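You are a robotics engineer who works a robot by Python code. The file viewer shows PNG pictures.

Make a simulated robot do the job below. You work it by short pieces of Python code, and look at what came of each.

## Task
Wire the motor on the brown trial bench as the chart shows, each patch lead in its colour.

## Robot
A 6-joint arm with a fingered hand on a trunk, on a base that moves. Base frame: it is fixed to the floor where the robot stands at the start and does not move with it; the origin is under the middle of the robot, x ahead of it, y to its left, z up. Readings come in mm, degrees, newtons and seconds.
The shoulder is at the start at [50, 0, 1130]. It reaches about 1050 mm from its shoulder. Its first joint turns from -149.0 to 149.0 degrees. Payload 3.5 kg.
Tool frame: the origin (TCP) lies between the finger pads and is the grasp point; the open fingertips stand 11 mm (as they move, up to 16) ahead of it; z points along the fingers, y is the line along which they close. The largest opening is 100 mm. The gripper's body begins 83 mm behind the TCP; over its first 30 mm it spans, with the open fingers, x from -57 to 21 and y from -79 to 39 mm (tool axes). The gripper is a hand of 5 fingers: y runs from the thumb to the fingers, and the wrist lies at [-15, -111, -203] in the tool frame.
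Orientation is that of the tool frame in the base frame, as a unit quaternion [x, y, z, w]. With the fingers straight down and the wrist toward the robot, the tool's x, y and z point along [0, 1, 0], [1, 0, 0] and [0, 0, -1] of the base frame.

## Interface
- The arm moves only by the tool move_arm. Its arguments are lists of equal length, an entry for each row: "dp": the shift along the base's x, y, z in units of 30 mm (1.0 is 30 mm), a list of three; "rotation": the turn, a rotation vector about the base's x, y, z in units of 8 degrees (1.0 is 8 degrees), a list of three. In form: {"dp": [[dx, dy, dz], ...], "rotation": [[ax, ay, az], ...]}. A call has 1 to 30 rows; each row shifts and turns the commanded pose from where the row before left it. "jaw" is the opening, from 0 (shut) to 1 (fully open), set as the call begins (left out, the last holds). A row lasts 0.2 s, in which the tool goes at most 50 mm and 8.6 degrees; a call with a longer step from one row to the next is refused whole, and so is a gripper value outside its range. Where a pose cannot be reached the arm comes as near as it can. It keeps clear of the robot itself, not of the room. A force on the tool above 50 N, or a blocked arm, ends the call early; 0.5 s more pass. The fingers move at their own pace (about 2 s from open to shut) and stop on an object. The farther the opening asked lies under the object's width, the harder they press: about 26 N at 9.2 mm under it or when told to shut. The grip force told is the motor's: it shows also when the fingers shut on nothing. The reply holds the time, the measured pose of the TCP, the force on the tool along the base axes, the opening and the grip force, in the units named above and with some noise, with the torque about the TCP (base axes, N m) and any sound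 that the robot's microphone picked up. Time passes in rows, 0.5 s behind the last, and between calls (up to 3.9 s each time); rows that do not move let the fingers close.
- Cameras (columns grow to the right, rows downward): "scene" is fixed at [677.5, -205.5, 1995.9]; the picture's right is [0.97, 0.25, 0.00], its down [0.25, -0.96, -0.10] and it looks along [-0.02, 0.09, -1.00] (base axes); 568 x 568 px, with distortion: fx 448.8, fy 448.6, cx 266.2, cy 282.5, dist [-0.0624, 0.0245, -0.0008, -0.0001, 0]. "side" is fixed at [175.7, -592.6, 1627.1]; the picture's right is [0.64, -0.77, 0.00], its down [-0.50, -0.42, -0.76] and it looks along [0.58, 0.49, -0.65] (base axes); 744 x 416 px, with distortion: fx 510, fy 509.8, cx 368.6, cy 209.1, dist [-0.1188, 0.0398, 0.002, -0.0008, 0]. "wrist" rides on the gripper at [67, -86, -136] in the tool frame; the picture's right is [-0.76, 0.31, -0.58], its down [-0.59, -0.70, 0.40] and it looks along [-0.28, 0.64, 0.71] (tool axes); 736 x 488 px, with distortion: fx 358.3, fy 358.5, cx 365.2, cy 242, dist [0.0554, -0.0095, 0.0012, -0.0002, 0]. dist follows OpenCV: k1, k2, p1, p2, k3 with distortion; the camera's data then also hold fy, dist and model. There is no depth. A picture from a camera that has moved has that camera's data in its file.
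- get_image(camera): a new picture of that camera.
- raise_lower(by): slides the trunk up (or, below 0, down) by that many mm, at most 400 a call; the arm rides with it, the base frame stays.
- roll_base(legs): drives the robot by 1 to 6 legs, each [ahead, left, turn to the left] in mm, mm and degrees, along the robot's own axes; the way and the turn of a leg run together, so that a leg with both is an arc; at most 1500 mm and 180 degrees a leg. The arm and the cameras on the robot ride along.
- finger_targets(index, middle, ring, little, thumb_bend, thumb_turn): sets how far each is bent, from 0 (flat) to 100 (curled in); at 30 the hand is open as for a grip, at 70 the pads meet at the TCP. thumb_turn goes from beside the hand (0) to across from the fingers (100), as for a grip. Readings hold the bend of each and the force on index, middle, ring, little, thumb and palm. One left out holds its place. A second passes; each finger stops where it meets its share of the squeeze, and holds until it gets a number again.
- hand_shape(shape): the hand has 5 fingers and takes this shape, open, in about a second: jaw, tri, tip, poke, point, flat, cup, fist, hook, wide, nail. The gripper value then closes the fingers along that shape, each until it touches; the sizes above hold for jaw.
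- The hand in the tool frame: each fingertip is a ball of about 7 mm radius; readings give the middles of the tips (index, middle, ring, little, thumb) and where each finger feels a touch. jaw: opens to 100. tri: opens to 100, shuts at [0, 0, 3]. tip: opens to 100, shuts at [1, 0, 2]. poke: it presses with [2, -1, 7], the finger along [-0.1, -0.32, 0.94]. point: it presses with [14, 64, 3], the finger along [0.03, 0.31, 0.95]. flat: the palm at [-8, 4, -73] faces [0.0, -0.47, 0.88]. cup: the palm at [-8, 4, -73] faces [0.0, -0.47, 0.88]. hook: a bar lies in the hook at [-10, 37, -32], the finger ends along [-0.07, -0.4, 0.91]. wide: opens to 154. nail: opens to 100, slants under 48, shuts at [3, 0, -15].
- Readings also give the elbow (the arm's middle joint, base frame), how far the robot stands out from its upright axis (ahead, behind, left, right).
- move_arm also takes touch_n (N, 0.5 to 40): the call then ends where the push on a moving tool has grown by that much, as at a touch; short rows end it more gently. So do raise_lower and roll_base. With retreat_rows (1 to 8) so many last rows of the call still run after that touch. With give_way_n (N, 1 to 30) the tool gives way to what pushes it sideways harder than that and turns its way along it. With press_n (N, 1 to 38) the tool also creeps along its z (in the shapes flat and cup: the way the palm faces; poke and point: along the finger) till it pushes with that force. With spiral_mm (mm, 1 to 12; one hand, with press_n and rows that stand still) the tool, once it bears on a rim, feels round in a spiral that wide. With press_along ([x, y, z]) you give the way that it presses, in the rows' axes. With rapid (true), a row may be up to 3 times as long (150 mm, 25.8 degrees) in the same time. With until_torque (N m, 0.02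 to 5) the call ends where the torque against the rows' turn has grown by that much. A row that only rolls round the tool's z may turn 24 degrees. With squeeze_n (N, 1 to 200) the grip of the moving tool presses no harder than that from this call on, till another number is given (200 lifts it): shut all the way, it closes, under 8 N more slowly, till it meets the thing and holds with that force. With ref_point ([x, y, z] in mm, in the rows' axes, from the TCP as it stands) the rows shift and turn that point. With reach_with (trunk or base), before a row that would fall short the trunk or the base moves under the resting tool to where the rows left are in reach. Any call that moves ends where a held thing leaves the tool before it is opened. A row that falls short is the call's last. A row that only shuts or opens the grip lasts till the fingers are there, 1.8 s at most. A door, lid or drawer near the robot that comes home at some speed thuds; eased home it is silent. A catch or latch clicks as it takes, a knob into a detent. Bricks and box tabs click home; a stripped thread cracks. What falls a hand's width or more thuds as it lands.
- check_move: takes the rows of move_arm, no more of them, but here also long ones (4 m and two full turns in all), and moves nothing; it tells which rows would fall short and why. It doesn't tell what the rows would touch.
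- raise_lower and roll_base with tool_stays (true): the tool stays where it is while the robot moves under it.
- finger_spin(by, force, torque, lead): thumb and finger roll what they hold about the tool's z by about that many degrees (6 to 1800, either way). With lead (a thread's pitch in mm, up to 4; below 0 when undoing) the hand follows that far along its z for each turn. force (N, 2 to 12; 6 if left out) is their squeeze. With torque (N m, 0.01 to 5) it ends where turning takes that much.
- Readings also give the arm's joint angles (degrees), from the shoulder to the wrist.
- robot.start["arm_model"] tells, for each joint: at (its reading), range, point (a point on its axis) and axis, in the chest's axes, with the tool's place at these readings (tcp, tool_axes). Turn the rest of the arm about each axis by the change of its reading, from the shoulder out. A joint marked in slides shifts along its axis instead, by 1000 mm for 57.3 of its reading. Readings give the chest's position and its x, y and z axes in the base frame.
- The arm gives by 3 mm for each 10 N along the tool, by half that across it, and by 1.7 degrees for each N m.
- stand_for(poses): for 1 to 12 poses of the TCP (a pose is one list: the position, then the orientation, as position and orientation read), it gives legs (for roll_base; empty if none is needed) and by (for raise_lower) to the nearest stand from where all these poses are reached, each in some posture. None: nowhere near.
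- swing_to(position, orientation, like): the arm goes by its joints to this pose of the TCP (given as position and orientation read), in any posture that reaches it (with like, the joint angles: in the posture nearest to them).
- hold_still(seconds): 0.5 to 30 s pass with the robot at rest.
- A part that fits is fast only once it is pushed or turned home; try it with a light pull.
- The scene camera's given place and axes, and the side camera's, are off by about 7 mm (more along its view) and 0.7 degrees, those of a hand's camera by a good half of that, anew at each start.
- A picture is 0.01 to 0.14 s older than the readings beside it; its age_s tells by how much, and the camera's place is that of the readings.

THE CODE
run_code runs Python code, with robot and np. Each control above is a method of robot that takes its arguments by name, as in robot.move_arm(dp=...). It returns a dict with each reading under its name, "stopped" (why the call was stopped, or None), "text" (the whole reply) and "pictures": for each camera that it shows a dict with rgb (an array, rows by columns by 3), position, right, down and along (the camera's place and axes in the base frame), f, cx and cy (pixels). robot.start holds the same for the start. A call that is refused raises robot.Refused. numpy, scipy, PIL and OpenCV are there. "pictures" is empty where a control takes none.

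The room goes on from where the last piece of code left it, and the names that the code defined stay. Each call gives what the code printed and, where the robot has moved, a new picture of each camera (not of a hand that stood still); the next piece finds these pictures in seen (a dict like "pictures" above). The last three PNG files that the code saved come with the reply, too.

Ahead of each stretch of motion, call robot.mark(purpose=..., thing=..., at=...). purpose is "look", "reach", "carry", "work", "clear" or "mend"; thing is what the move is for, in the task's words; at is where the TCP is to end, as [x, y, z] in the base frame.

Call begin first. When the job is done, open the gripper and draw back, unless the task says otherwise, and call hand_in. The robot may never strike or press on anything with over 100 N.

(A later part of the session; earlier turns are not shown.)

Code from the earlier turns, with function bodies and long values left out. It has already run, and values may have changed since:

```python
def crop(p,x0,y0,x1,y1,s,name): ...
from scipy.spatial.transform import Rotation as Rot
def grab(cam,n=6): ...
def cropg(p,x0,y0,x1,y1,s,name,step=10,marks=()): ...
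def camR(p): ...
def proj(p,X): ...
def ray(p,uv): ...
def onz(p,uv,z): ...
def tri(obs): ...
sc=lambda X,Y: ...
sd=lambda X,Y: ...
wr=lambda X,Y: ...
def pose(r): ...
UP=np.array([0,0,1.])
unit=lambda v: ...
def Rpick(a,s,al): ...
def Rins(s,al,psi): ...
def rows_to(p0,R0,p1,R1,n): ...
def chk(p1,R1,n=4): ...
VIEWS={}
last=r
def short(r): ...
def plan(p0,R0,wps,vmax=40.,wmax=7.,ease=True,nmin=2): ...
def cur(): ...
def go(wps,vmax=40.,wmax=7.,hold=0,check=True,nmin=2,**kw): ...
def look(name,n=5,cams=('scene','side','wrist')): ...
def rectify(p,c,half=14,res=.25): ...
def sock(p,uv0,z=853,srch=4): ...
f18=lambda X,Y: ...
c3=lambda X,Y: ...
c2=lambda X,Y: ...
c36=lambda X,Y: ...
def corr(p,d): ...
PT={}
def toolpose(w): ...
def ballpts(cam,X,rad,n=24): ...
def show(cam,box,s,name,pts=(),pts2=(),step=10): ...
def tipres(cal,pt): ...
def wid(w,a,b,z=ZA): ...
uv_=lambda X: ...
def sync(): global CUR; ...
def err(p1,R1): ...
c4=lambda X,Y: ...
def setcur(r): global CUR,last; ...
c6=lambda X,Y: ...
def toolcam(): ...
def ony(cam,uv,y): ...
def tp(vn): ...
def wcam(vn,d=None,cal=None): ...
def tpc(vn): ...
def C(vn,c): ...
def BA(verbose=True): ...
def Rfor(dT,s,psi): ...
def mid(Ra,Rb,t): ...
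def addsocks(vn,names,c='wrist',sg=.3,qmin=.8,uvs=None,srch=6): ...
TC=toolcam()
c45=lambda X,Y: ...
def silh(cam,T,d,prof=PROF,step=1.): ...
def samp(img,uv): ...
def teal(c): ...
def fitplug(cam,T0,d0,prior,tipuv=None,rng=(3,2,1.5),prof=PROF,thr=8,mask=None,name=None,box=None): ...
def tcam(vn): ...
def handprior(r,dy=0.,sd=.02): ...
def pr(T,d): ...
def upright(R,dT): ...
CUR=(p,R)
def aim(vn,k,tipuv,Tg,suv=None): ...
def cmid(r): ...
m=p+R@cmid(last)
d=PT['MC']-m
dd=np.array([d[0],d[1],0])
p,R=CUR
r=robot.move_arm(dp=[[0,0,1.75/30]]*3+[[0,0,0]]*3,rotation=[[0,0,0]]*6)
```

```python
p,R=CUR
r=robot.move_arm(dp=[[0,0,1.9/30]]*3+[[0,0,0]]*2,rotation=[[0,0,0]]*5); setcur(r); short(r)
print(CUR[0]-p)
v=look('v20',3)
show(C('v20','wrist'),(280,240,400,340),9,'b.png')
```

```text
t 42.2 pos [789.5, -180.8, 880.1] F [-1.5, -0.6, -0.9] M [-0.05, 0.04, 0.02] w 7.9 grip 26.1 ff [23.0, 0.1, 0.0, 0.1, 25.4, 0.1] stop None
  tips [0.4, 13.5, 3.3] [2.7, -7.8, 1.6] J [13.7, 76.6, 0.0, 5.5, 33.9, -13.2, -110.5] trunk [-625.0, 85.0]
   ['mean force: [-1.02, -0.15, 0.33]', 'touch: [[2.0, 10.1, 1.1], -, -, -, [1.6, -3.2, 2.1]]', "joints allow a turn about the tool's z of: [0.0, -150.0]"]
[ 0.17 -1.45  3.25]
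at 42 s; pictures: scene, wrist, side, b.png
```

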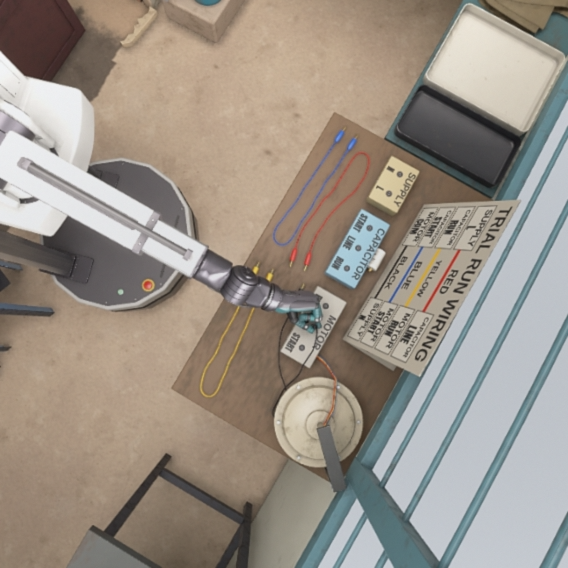

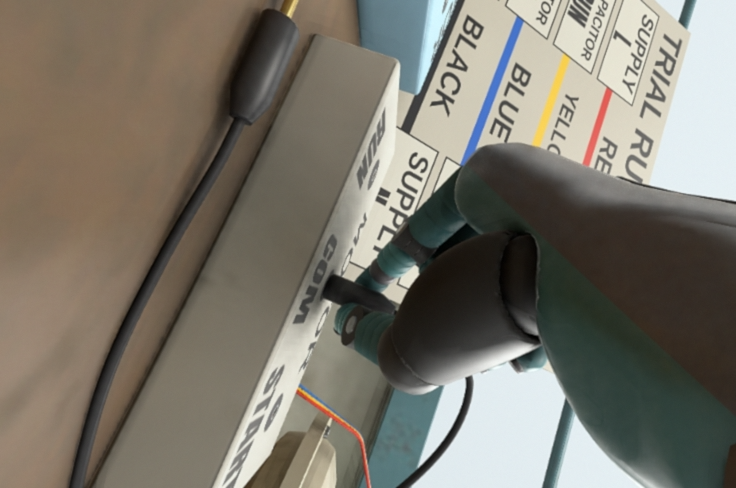

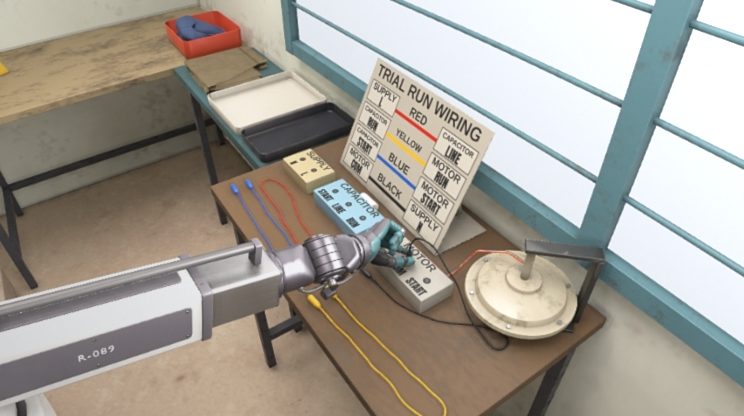

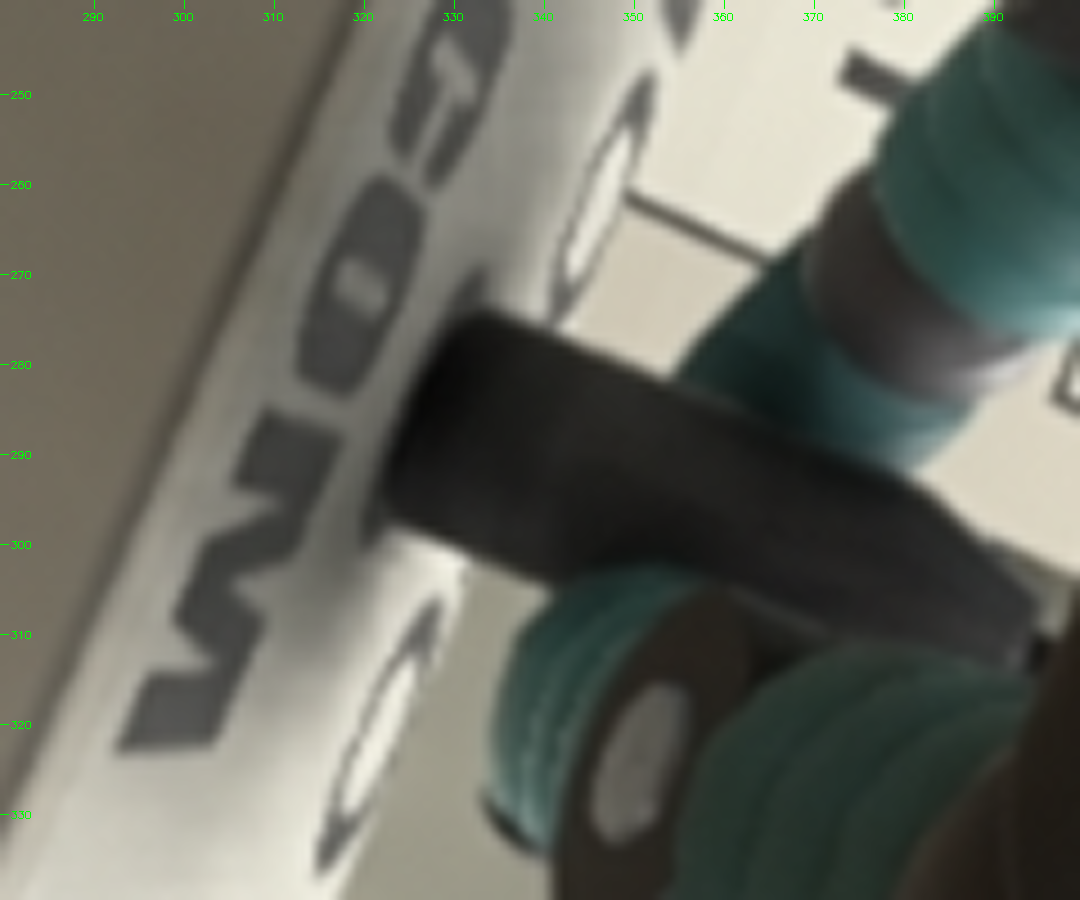

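```python
p,R=CUR
r=robot.move_arm(dp=[[0,0,1.3/30]]*2+[[0,0,0]]*2,rotation=[[0,0,0]]*4); setcur(r); short(r)
v=look('v21',3)
show(C('v21','wrist'),(280,240,400,340),9,'b.png')
w=C('v21','wrist')
for vn in ('v15',): cropg(VIEWS[vn]['wrist'],170,0,340,200,5,'a.png')
cropg(v['side'],330,230,530,380,6,'c.png')
```

```text
t 43.3 pos [789.1, -182.1, 883.2] F [-2.1, -0.4, -3.6] M [-0.1, 0.07, -0.04] w 7.9 grip 26.0 ff [22.5, 0.0, 0.1, 0.0, 25.1, 0.0] stop None
  tips [0.4, 13.5, 3.3] [4.1, -7.8, 2.2] J [13.8, 76.8, 0.0, 5.5, 33.4, -13.4, -110.0] trunk [-625.0, 85.0]
   ['mean force: [-1.06, -0.59, -3.16]', 'touch: [[2.4, 8.3, 1.0], -, -, -, [3.9, -2.6, 1.2]]', "joints allow a turn about the tool's z of: [10.0, -150.0]"]
at 43 s; pictures: scene, wrist, side, b.png, a.png, c.png
```

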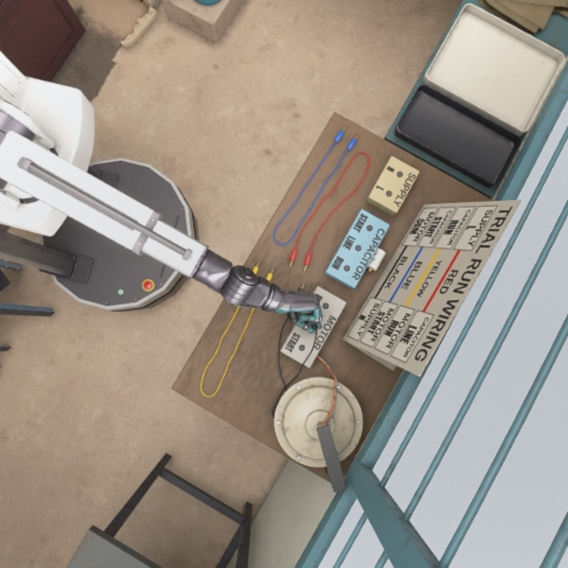

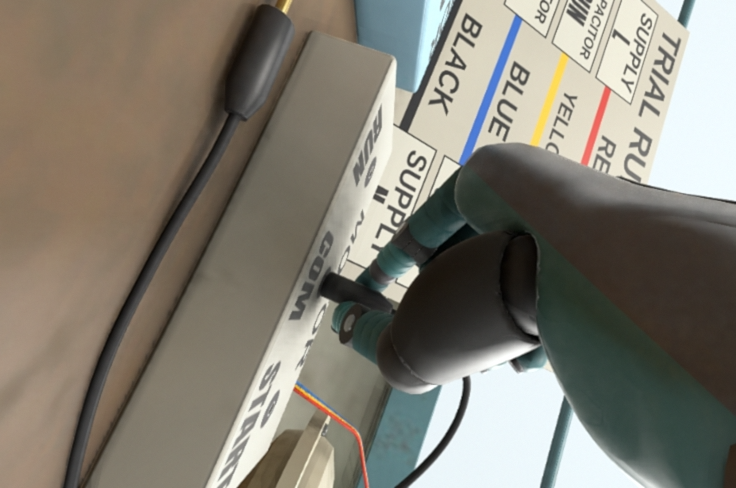

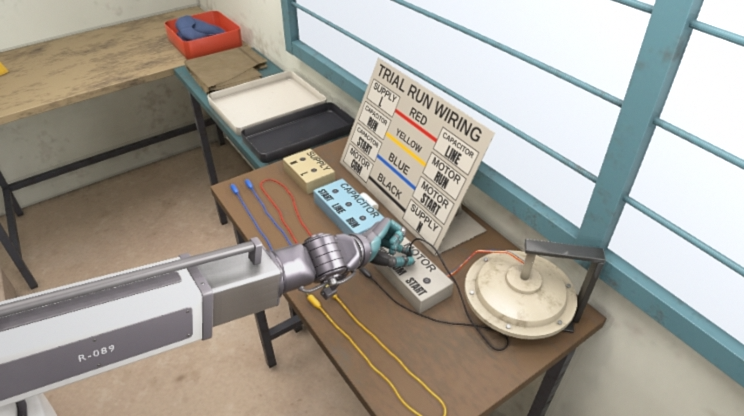

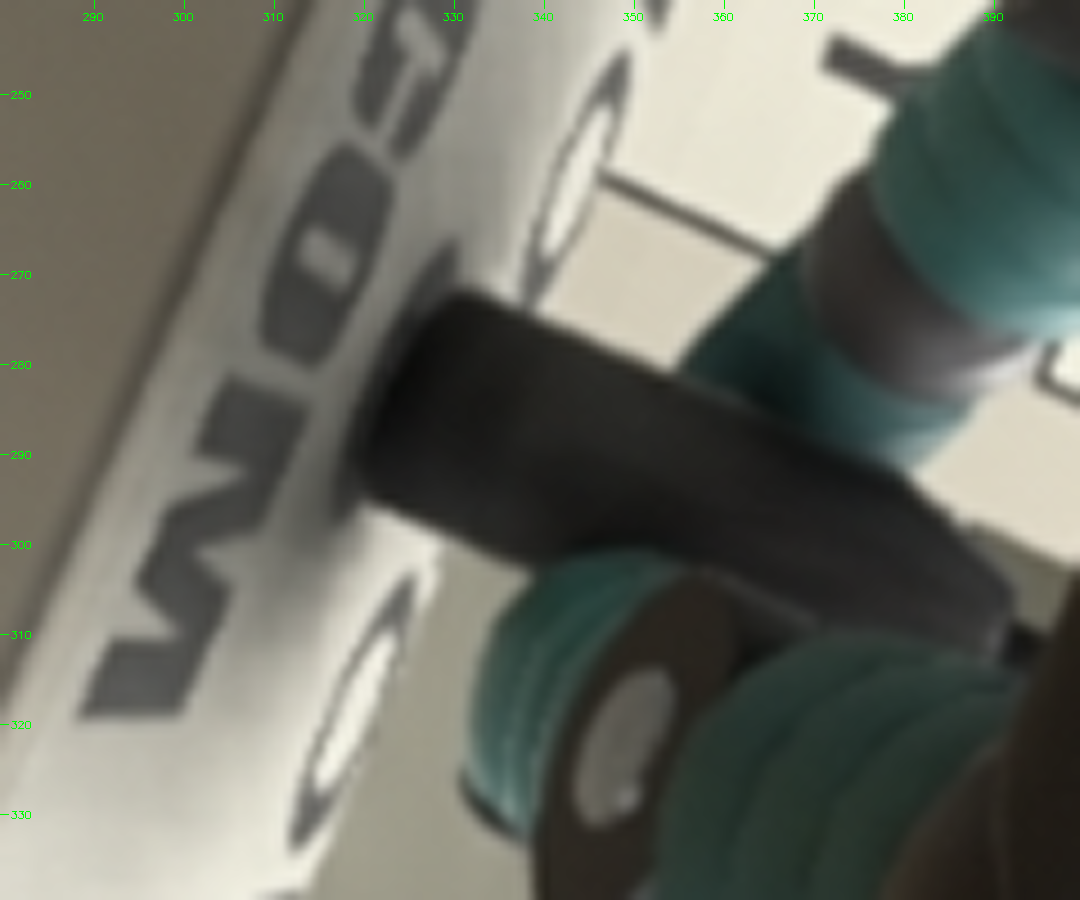

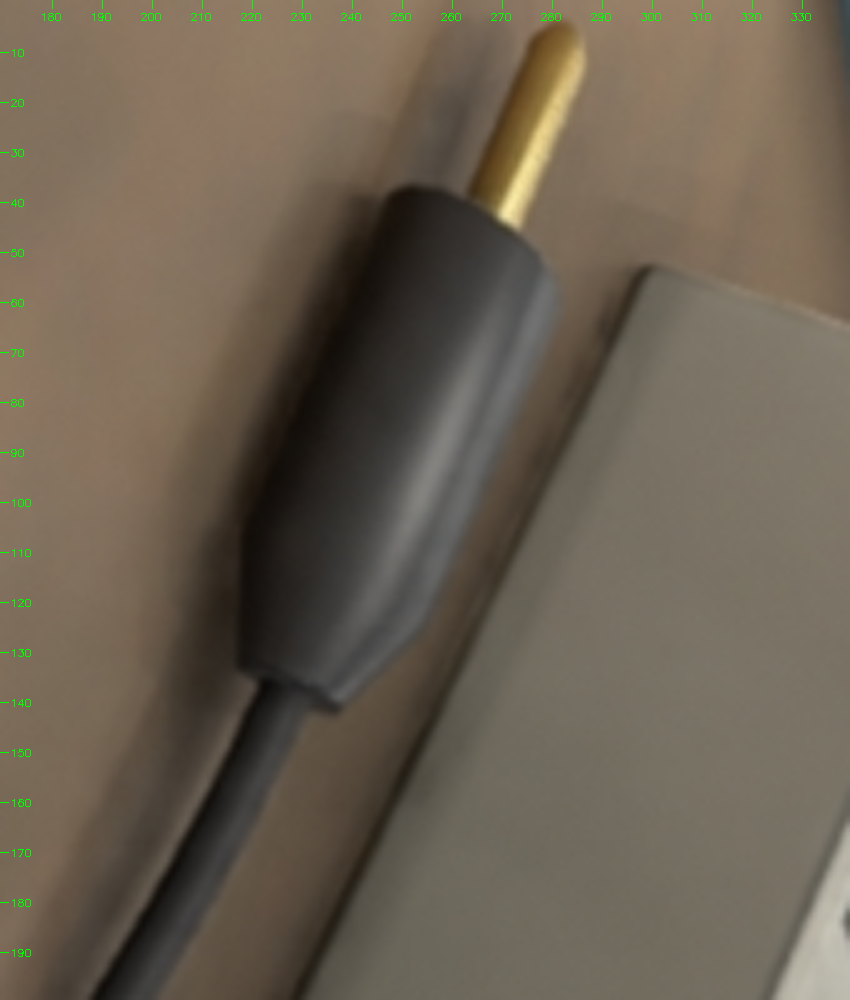

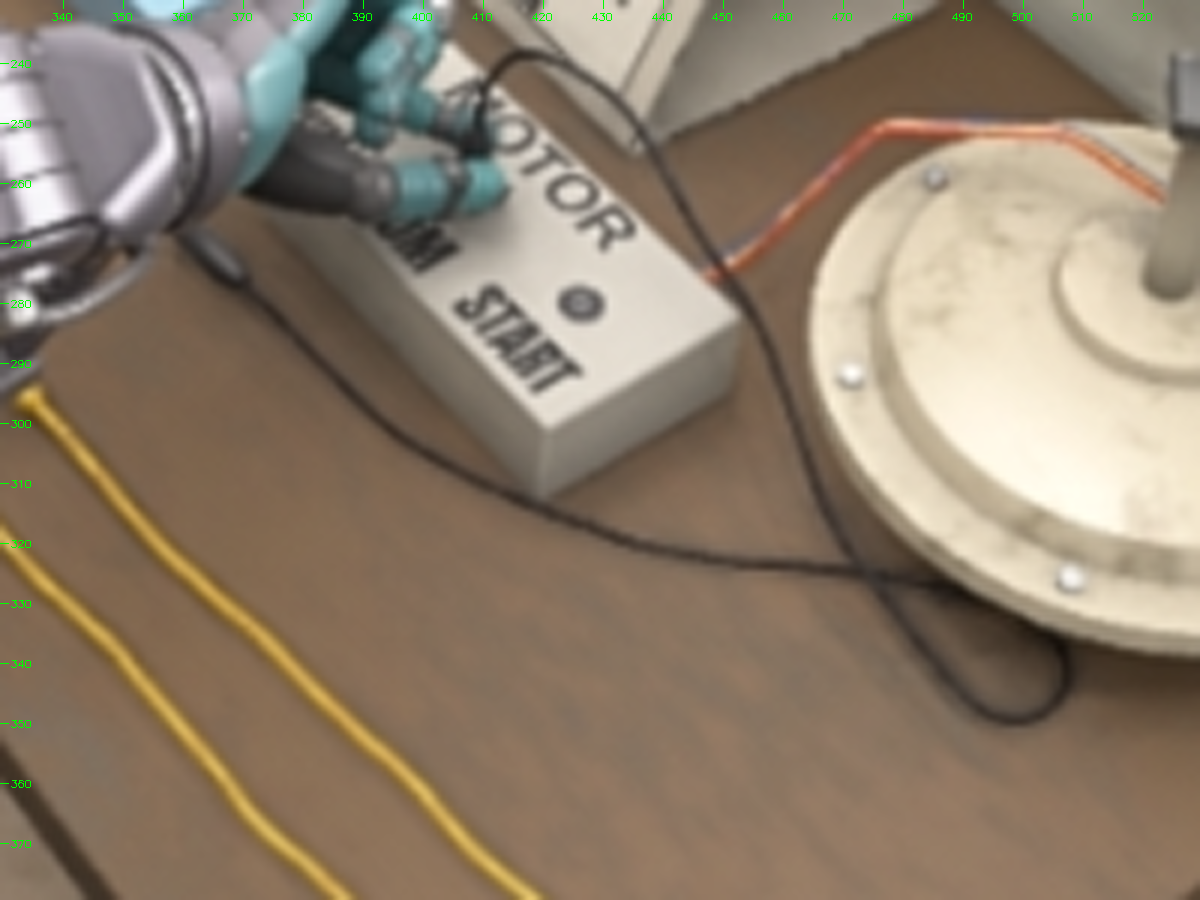

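```python
t=tcam('v10'); pts=[]
for al in(35,45,55):
    a=np.radians(al); d=np.array([-np.cos(a),0,np.sin(a)]); dn=np.array([np.sin(a),0,np.cos(a)])
    T=np.array([.5,4.5,3.5])+3*dn+35*d
    pts+=list(silh(t,T,d)[0])+[proj(t,T)]
show(t,(300,240,460,380),7,'a.png',pts)
w=C('v15','wrist'); c5=lambda X,Y:np.array([X/5+170-.5,Y/5-.5])
k2t=onz(w,c5(565,24),825.5); k2b=onz(w,c5(288,690),825.5); print(k2t,k2b,uv_(k2t),uv_(k2b),np.linalg.norm(k2t-k2b))
```

```text
[743.32 -73.16 825.5 ] [ 734.23 -123.98  825.5 ] [736.06 126.86] [740.79  75.45] 51.63544440965737
at 43 s; pictures: a.png
```

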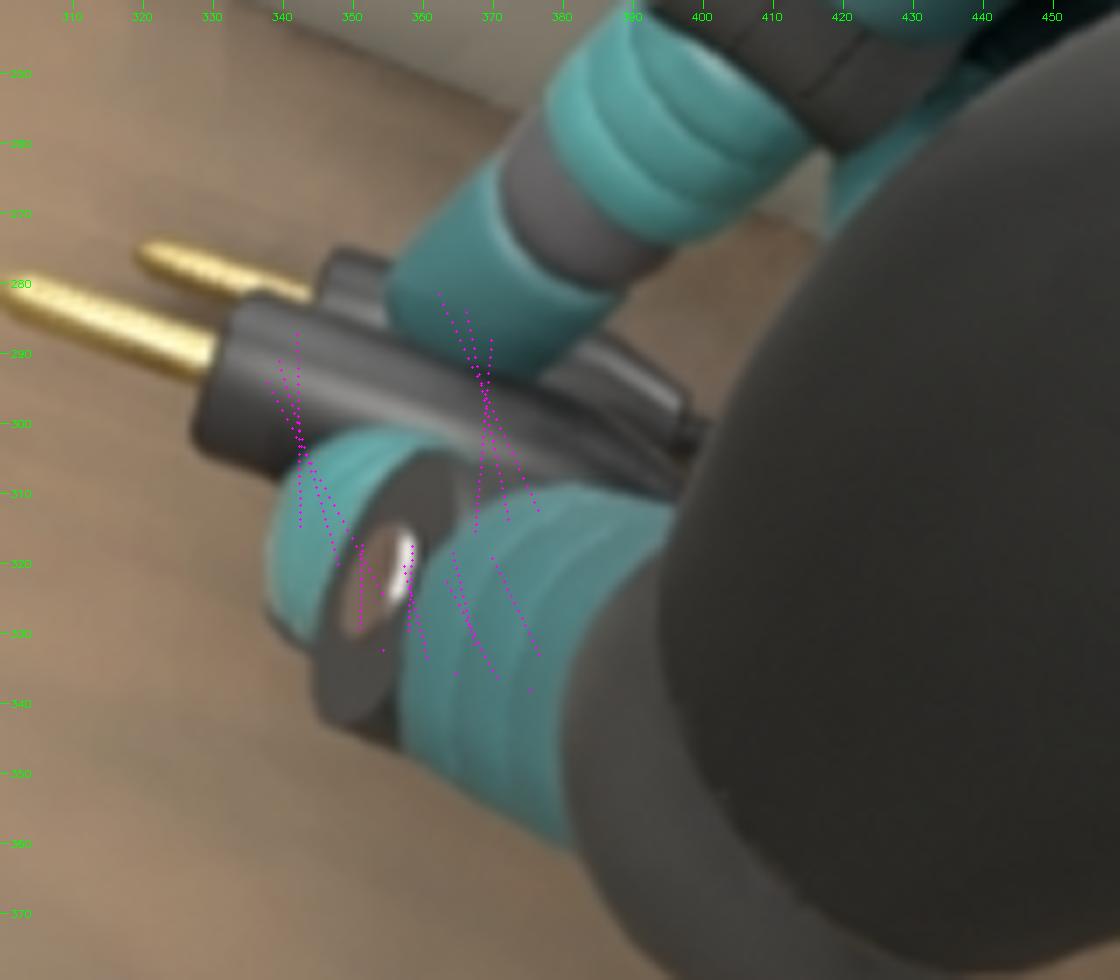

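```python
def Rpk(a,s,al,ro=3):
    R=Rpick(a,s,al); return Rot.from_rotvec(unit(np.cross(UP,R[:,1]))*ro,degrees=True).as_matrix()@R
PIN=np.array([1.,2.,3.]); ZAX=825.5
def release(thing):
    p,R=CUR; zh=unit([R[0,2],R[1,2],0])
    robot.mark(purpose='clear',thing=thing,at=list(p-zh*22+[0,0,5]))
    r=robot.move_arm(dp=[[0,0,-1.3/30]]*2+[[0,0,0]]*4+[list((-zh*k+UP*k*.3)/30) for k in(4,8,10)],rotation=[[0,0,0]]*9,jaw=0.28); setcur(r); short(r)
release('black patch lead, first plug')
a=unit([-.01,-1,0]); Rg=Rpk(a,-1,48); G=np.array([735.85,-42.6,ZAX+3])-35*a; Tg=G-Rg@PIN
robot.mark(purpose='reach',thing='red patch lead, first plug',at=list(Tg))
p,R=CUR
r=go([(np.array([748,-110,915.]),mid(R,Rg,.4)),(Tg+[0,-8,60],Rg),(Tg+[0,0,20],Rg)],vmax=30,wmax=6.5); print(CUR[0]-Tg)
v=look('v22')
w=C('v22','wrist'); show(w,(230,180,480,420),4.5,'a.png',np.r_[silh(w,G+35*a-[0,0,3],a)[0],[proj(w,G+35*a-[0,0,3])]])
cropg(v['side'],330,200,520,360,6,'c.png')
```

```text
t 45.6 pos [775.6, -162.7, 887.6] F [0.3, -0.3, 1.3] M [0.01, -0.01, -0.04] w 30.5 grip 0.1 ff [0.0, 0.1, 0.0, 0.0, 0.1, 0.1] stop None
  tips [-0.4, 20.5, 3.9] [0.9, -23.2, 2.7] J [12.4, 76.8, 0.0, 4.4, 29.3, -12.6, -105.3] trunk [-625.0, 85.0]
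   ["joints allow a turn about the tool's z of: [10.0, -150.0]"]
t 48.1 pos [734.2, -5.8, 851.2] F [0.1, 0.2, -0.7] M [-0.02, 0.02, 0.01] w 30.4 grip 0.0 ff [0.0, 0.1, 0.1, 0.0, 0.0, 0.1] stop None
  tips [-0.4, 20.5, 3.9] [0.2, -22.9, 3.2] J [-13.2, 78.0, 0.0, 7.5, -57.0, -58.5, 18.6] trunk [-625.0, 85.0]
   ["joints allow a turn about the tool's z of: [100.0, -90.0]"]
[-0.6   0.25 19.52]
at 48 s; pictures: scene, wrist, side, a.png, c.png
```

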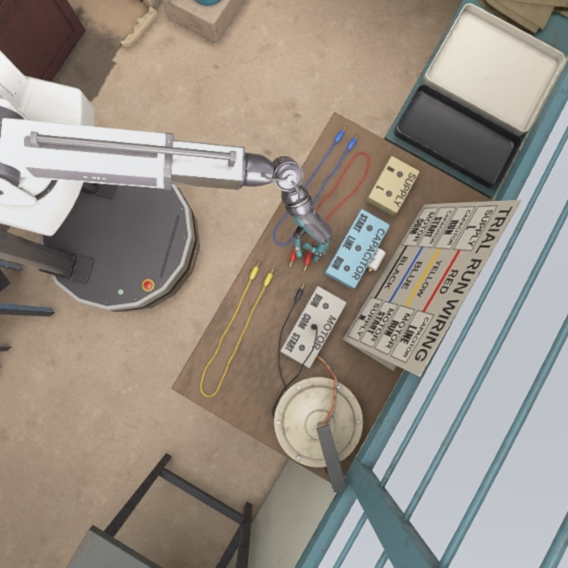

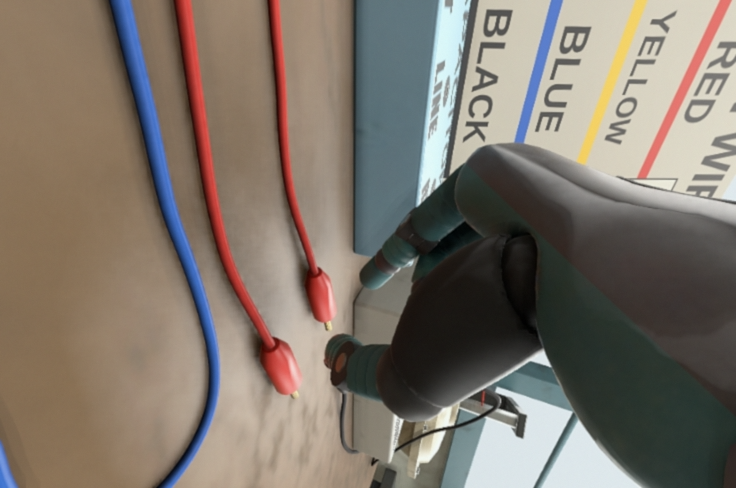

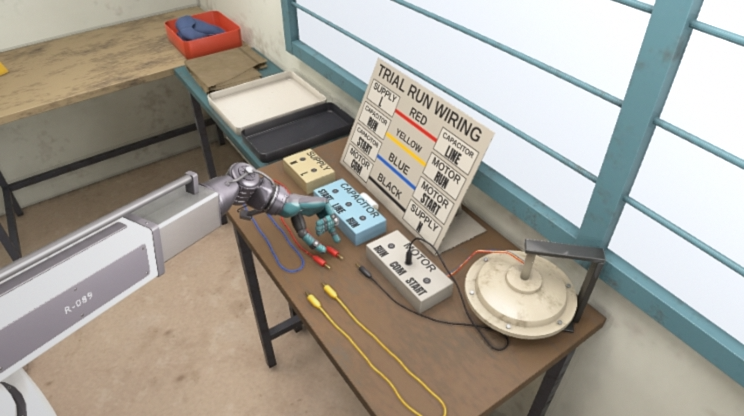

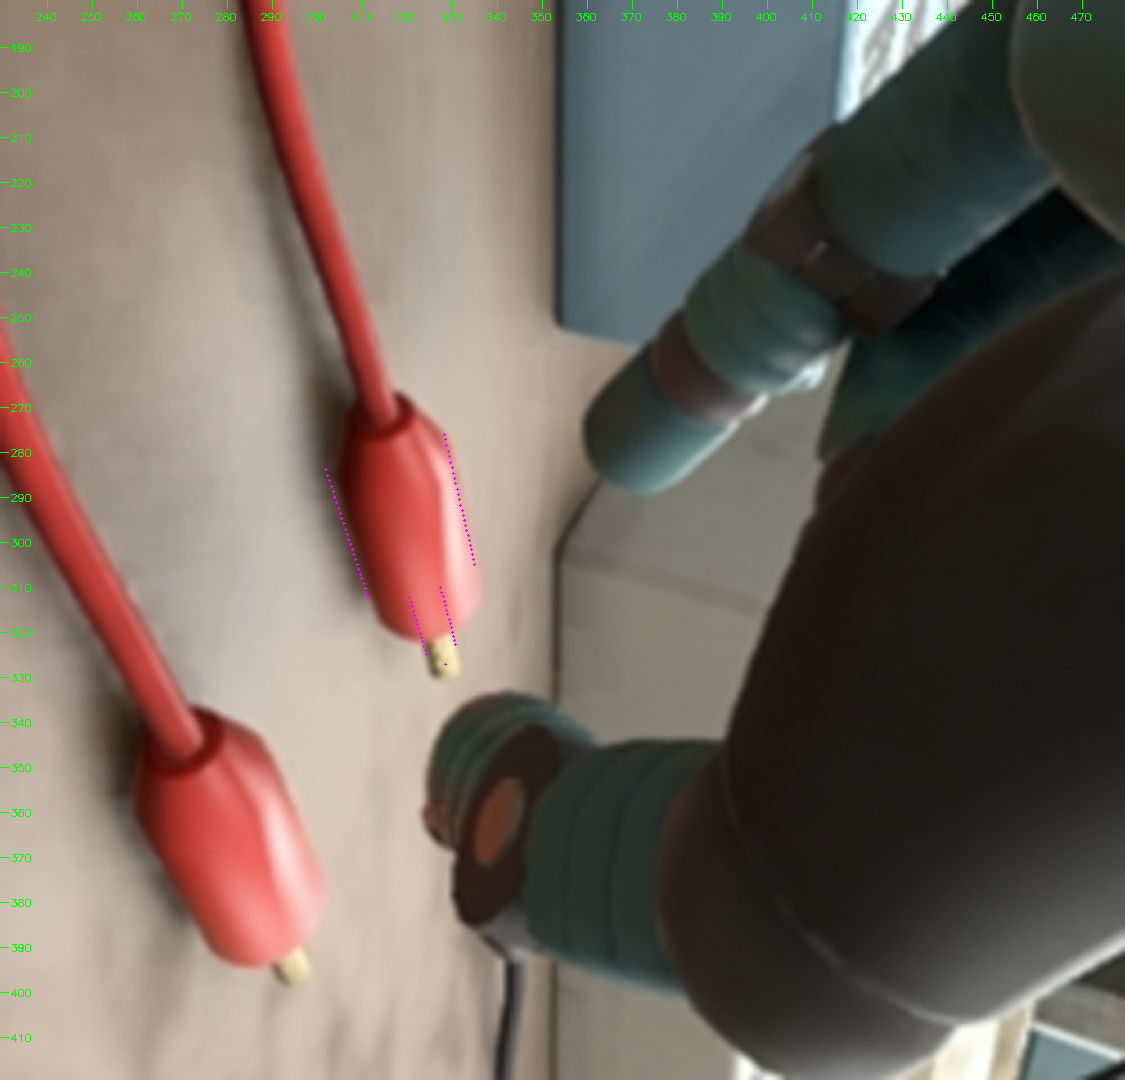

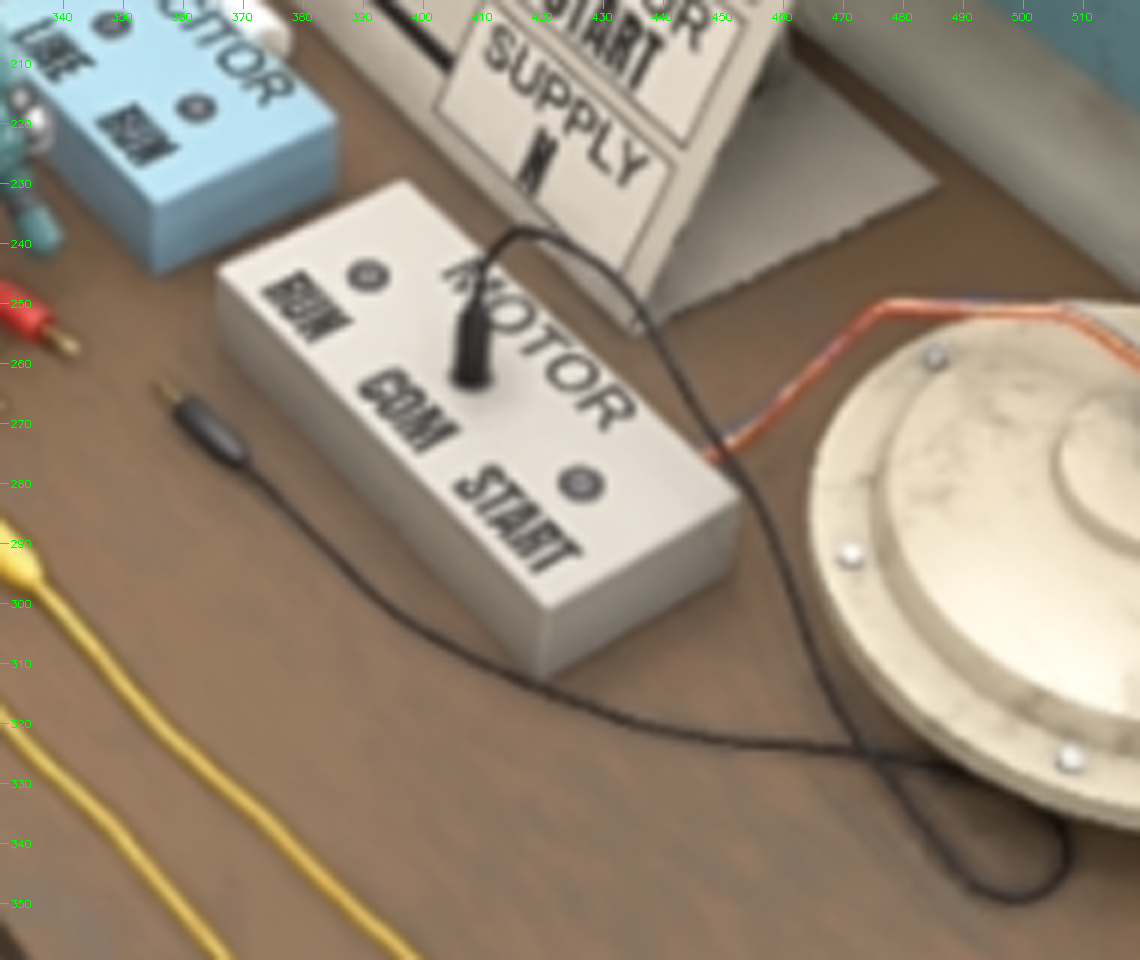

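```python
r=go([(Tg+[0,0,-5],Rg)],vmax=3.2,touch_n=4.); print(CUR[0]-Tg)
v=look('v23',3)
w=C('v23','wrist'); show(w,(290,230,420,380),7,'a.png',np.r_[silh(w,G+35*a-[0,0,3],a)[0],[proj(w,G+35*a-[0,0,3])]])
```

```text
t 50.5 pos [734.9, -5.3, 830.3] F [0.8, 0.5, 0.7] M [0.01, -0.02, 0.01] w 30.4 grip 0.0 ff [0.8, 0.0, 0.0, 0.1, 0.1, 0.0] stop stopped in row 9: the force on the tool changed by as much as was asked; the commanded pose now lies on the row's line, as far along as the tool got
  tips [-0.4, 20.5, 3.9] [-0.6, -21.3, 2.7] J [-13.0, 76.3, 0.0, 7.8, -57.4, -57.3, 20.2] trunk [-625.0, 85.0]
   ['touch: [[1.6, 25.9, 11.9], -, -, -, -]', "joints allow a turn about the tool's z of: [110.0, -90.0]", "stopped in row 9: the force on the tool changed by as much as was asked; the commanded pose now lies on the row's line, as far along as the tool got"]
[ 0.26  0.19 -0.49]
at 50 s; pictures: scene, wrist, side, a.png
```

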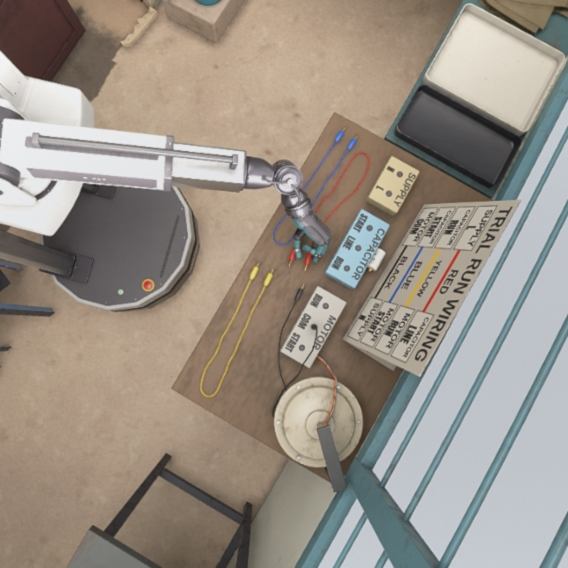

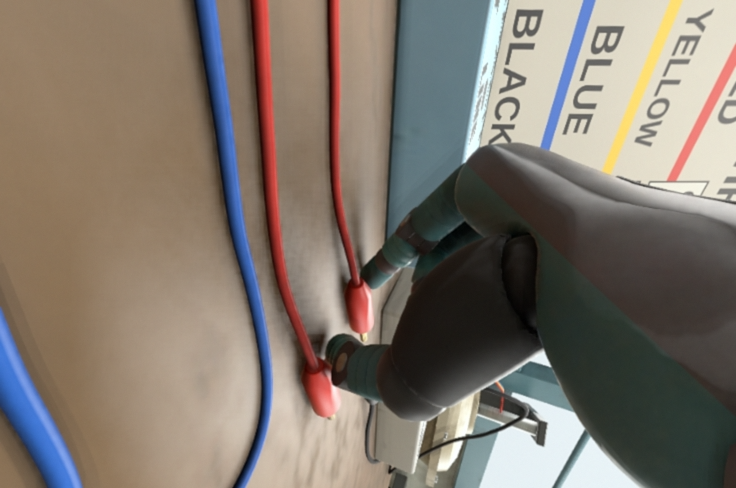

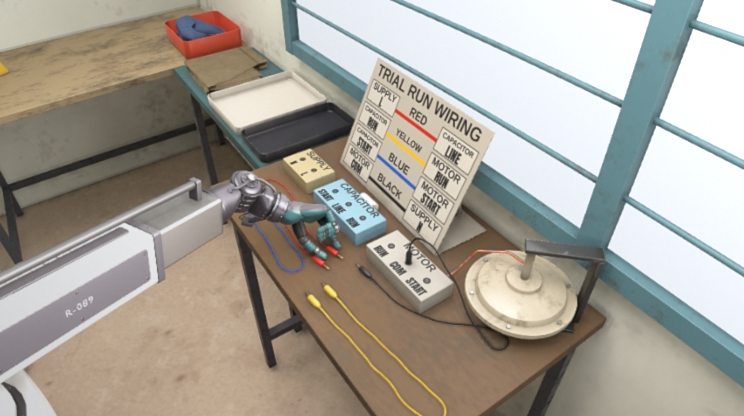

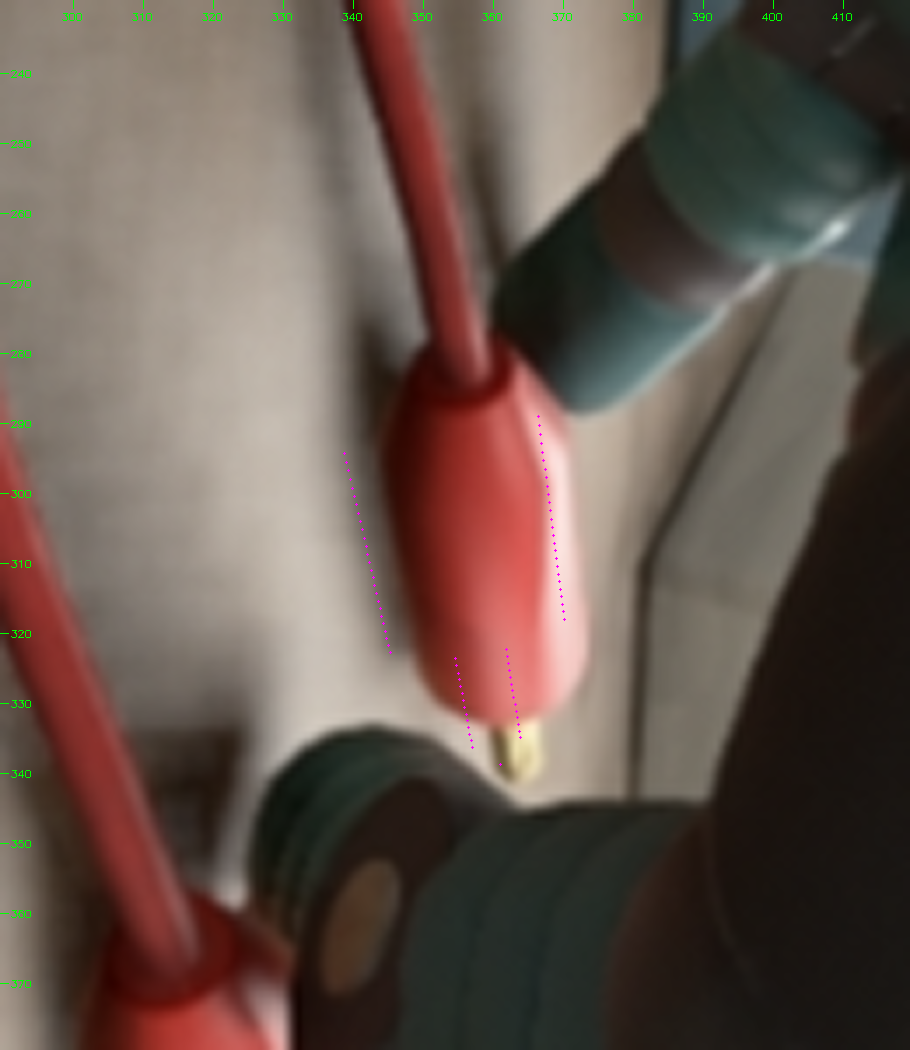

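```python
r=robot.move_arm(dp=[[0,0,-.8/30]]*2+[[0,0,0]]*6,rotation=[[0,0,0]]*8,jaw=0.); setcur(r); short(r)
v=look('v24',3)
w=C('v24','wrist'); show(w,(290,230,420,380),7,'a.png')
cropg(v['side'],290,205,360,275,14,'b.png',5); cropg(v['scene'],280,225,340,285,16,'c.png',5)
```

```text
t 53.0 pos [736.2, -4.8, 830.5] F [1.3, -0.5, 5.8] M [-0.03, -0.07, -0.03] w 5.8 grip 26.1 ff [26.1, 0.1, 0.1, 0.0, 23.1, 0.0] stop None
  tips [0.3, 13.3, 3.3] [-0.4, -7.6, 1.7] J [-13.1, 76.2, 0.0, 7.9, -57.6, -57.3, 20.4] trunk [-625.0, 85.0]
   ['mean force: [1.07, -0.29, 4.79]', 'touch: [[1.0, 9.6, 3.7], -, -, -, [-0.4, -2.5, 2.9]]', "joints allow a turn about the tool's z of: [110.0, -90.0]"]
at 53 s; pictures: scene, wrist, side, a.png, b.png, c.png
```

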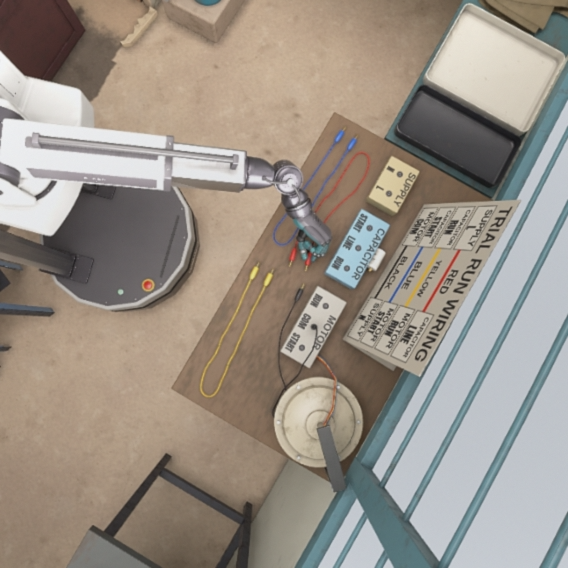

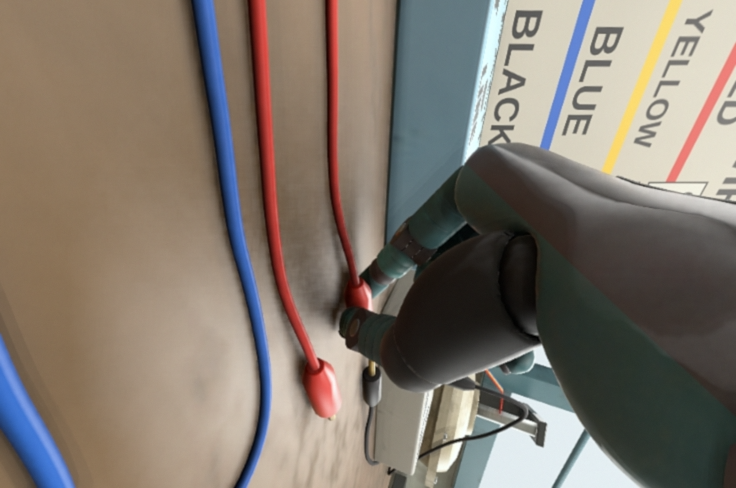

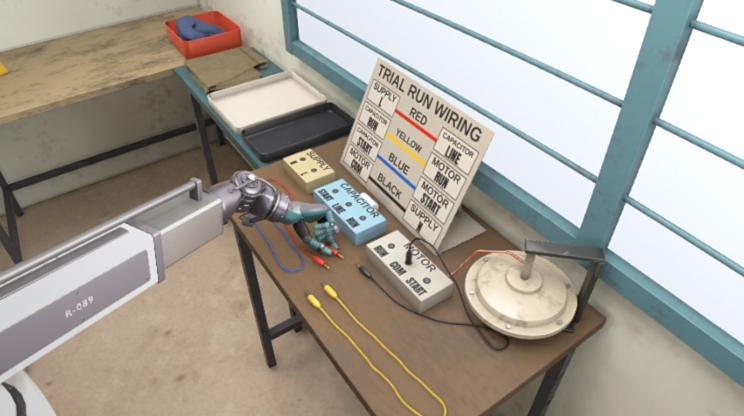

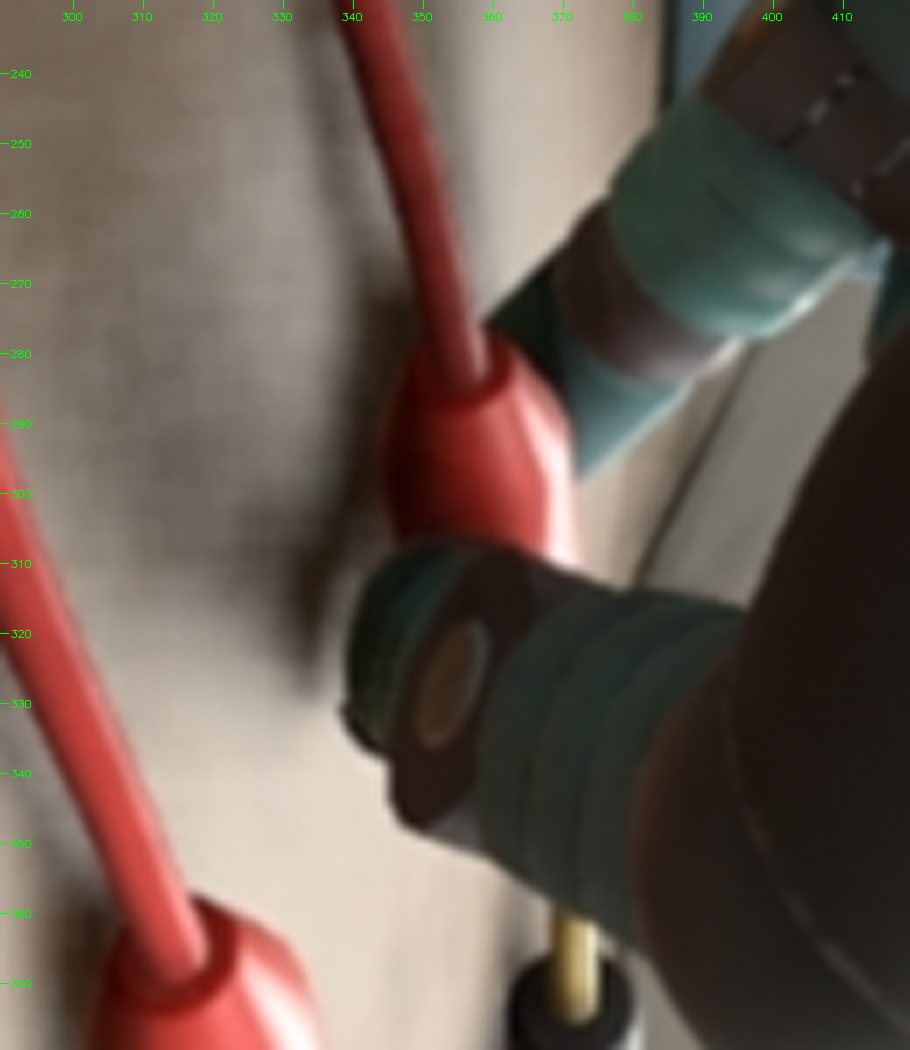

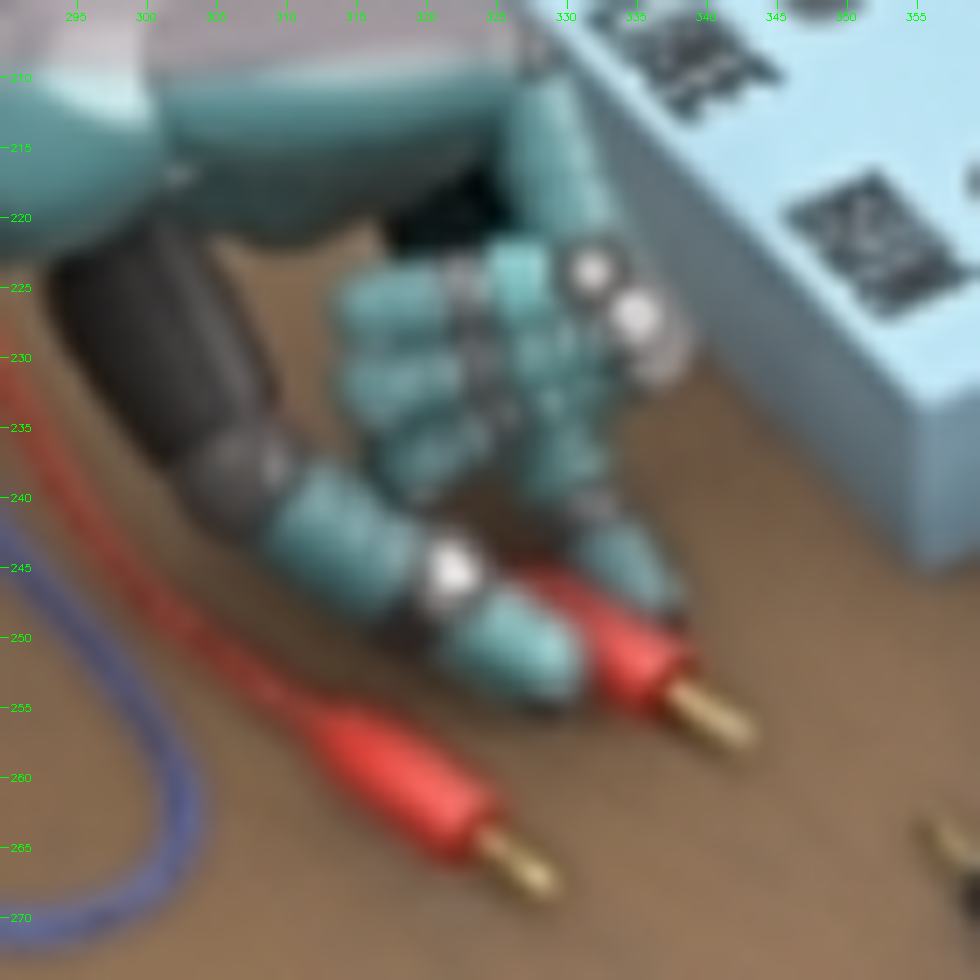

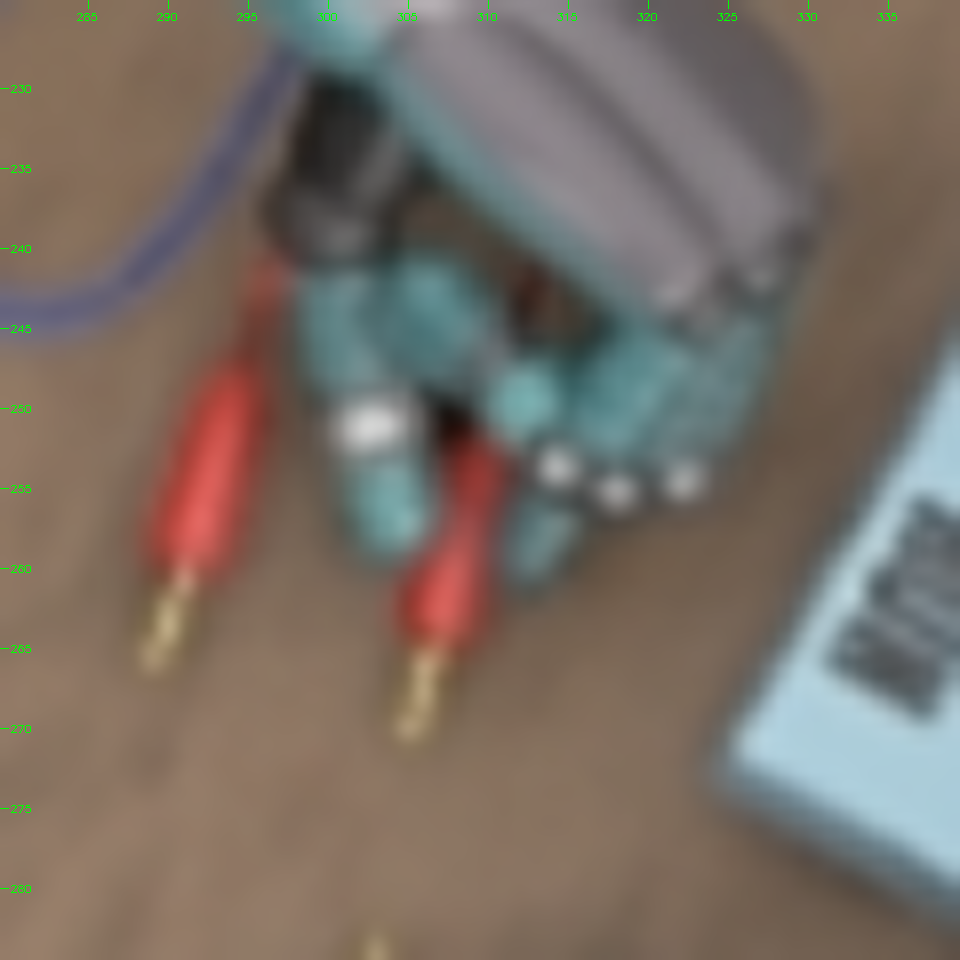

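```python
c7=lambda X,Y:np.array([X/7+290-.5,Y/7+230-.5])
p,R=tpc('v23'); upT=R.T@UP; m=cmid(VIEWS['v24']['r'])
T0=R.T@(G+35*a-[0,0,1.5]-p); d0=R.T@a; print(T0,d0)
def pr(T,d): return np.r_[(d@upT)/.005,(d[1]-d0[1])/.015,((T-((T-m)@d)*d)[1]-m[1])/.4,(proj(TC,T-53.5*d)-c7(466,362))/.4,((T-T0)@d0)/.7]
Tr,dr=fitplug(tcam('v23'),T0,d0,pr,prof=[(19,44,6.4)],rng=(4,2,1.5),name='a.png'); print(pr(Tr,dr), 'offset',(Tr-m)-((Tr-m)@dr)*dr,(Tr-m)@dr)
Ri=Rfor(dr,-1,-30); Th=PT['CL']+[0,0,22]-Ri@Tr; print(Th)
p,R=CUR
robot.mark(purpose='carry',thing='red patch lead, first plug to CAPACITOR LINE',at=list(Th))
r=go([(p+[0,0,12],R),(p+[3,8,70],mid(R,Ri,.1)),(np.array([785,35,955.]),mid(R,Ri,.6)),(Th+[-6,0,18],mid(R,Ri,.95)),(Th,Ri)],vmax=24,wmax=6.5)
print(CUR[0]-Th)
v=look('v25')
w=C('v25','wrist'); show(w,(290,230,420,380),7,'a.png',np.r_[silh(TC,Tr,dr)[0],[proj(TC,Tr),proj(TC,Tr-53.5*dr)]],[proj(w,PT['CL'])])
p,R=tpc('v25')
cs=C('v25','side'); show(cs,(300,140,390,230),11,'b.png',[proj(cs,p+R@Tr),proj(cs,p+R@(Tr-53.5*dr))])
cs=C('v25','scene'); show(cs,(310,200,390,290),11,'c.png',[proj(cs,p+R@Tr),proj(cs,p+R@(Tr-53.5*dr))])
```

```text
[-21.86   1.84  29.78] [-0.67  0.    0.74]
fit tip [-22.5    1.3   29.59] dir [-0.67 -0.    0.74] n 47 dr [-0.16]
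[-0.18 -0.18 -5.49 -3.63 -0.07  0.41] offset [ 0.51 -2.19  0.46] 34.794443736651104
[848.66  43.25 918.56]
t 57.1 pos [848.2, 41.6, 916.8] F [0.8, 0.2, 0.7] M [-0.03, -0.01, 0.02] w 8.3 grip 11.7 ff [10.2, 0.0, 0.0, 0.0, 10.6, 0.0] stop None
  tips [2.7, 13.9, 2.7] [1.8, -7.9, 2.9] J [-1.6, 83.1, 0.0, 8.0, -8.8, -29.7, 67.2] trunk [-625.0, 85.0]
   ['touch: [[2.0, 9.2, 4.1], -, -, -, [1.4, -3.2, 4.6]]', "joints allow a turn about the tool's z of: [140.0, -10.0]"]
[-1.2  -1.65 -2.05]
at 57 s; pictures: scene, wrist, side, a.png, b.png, c.png
```

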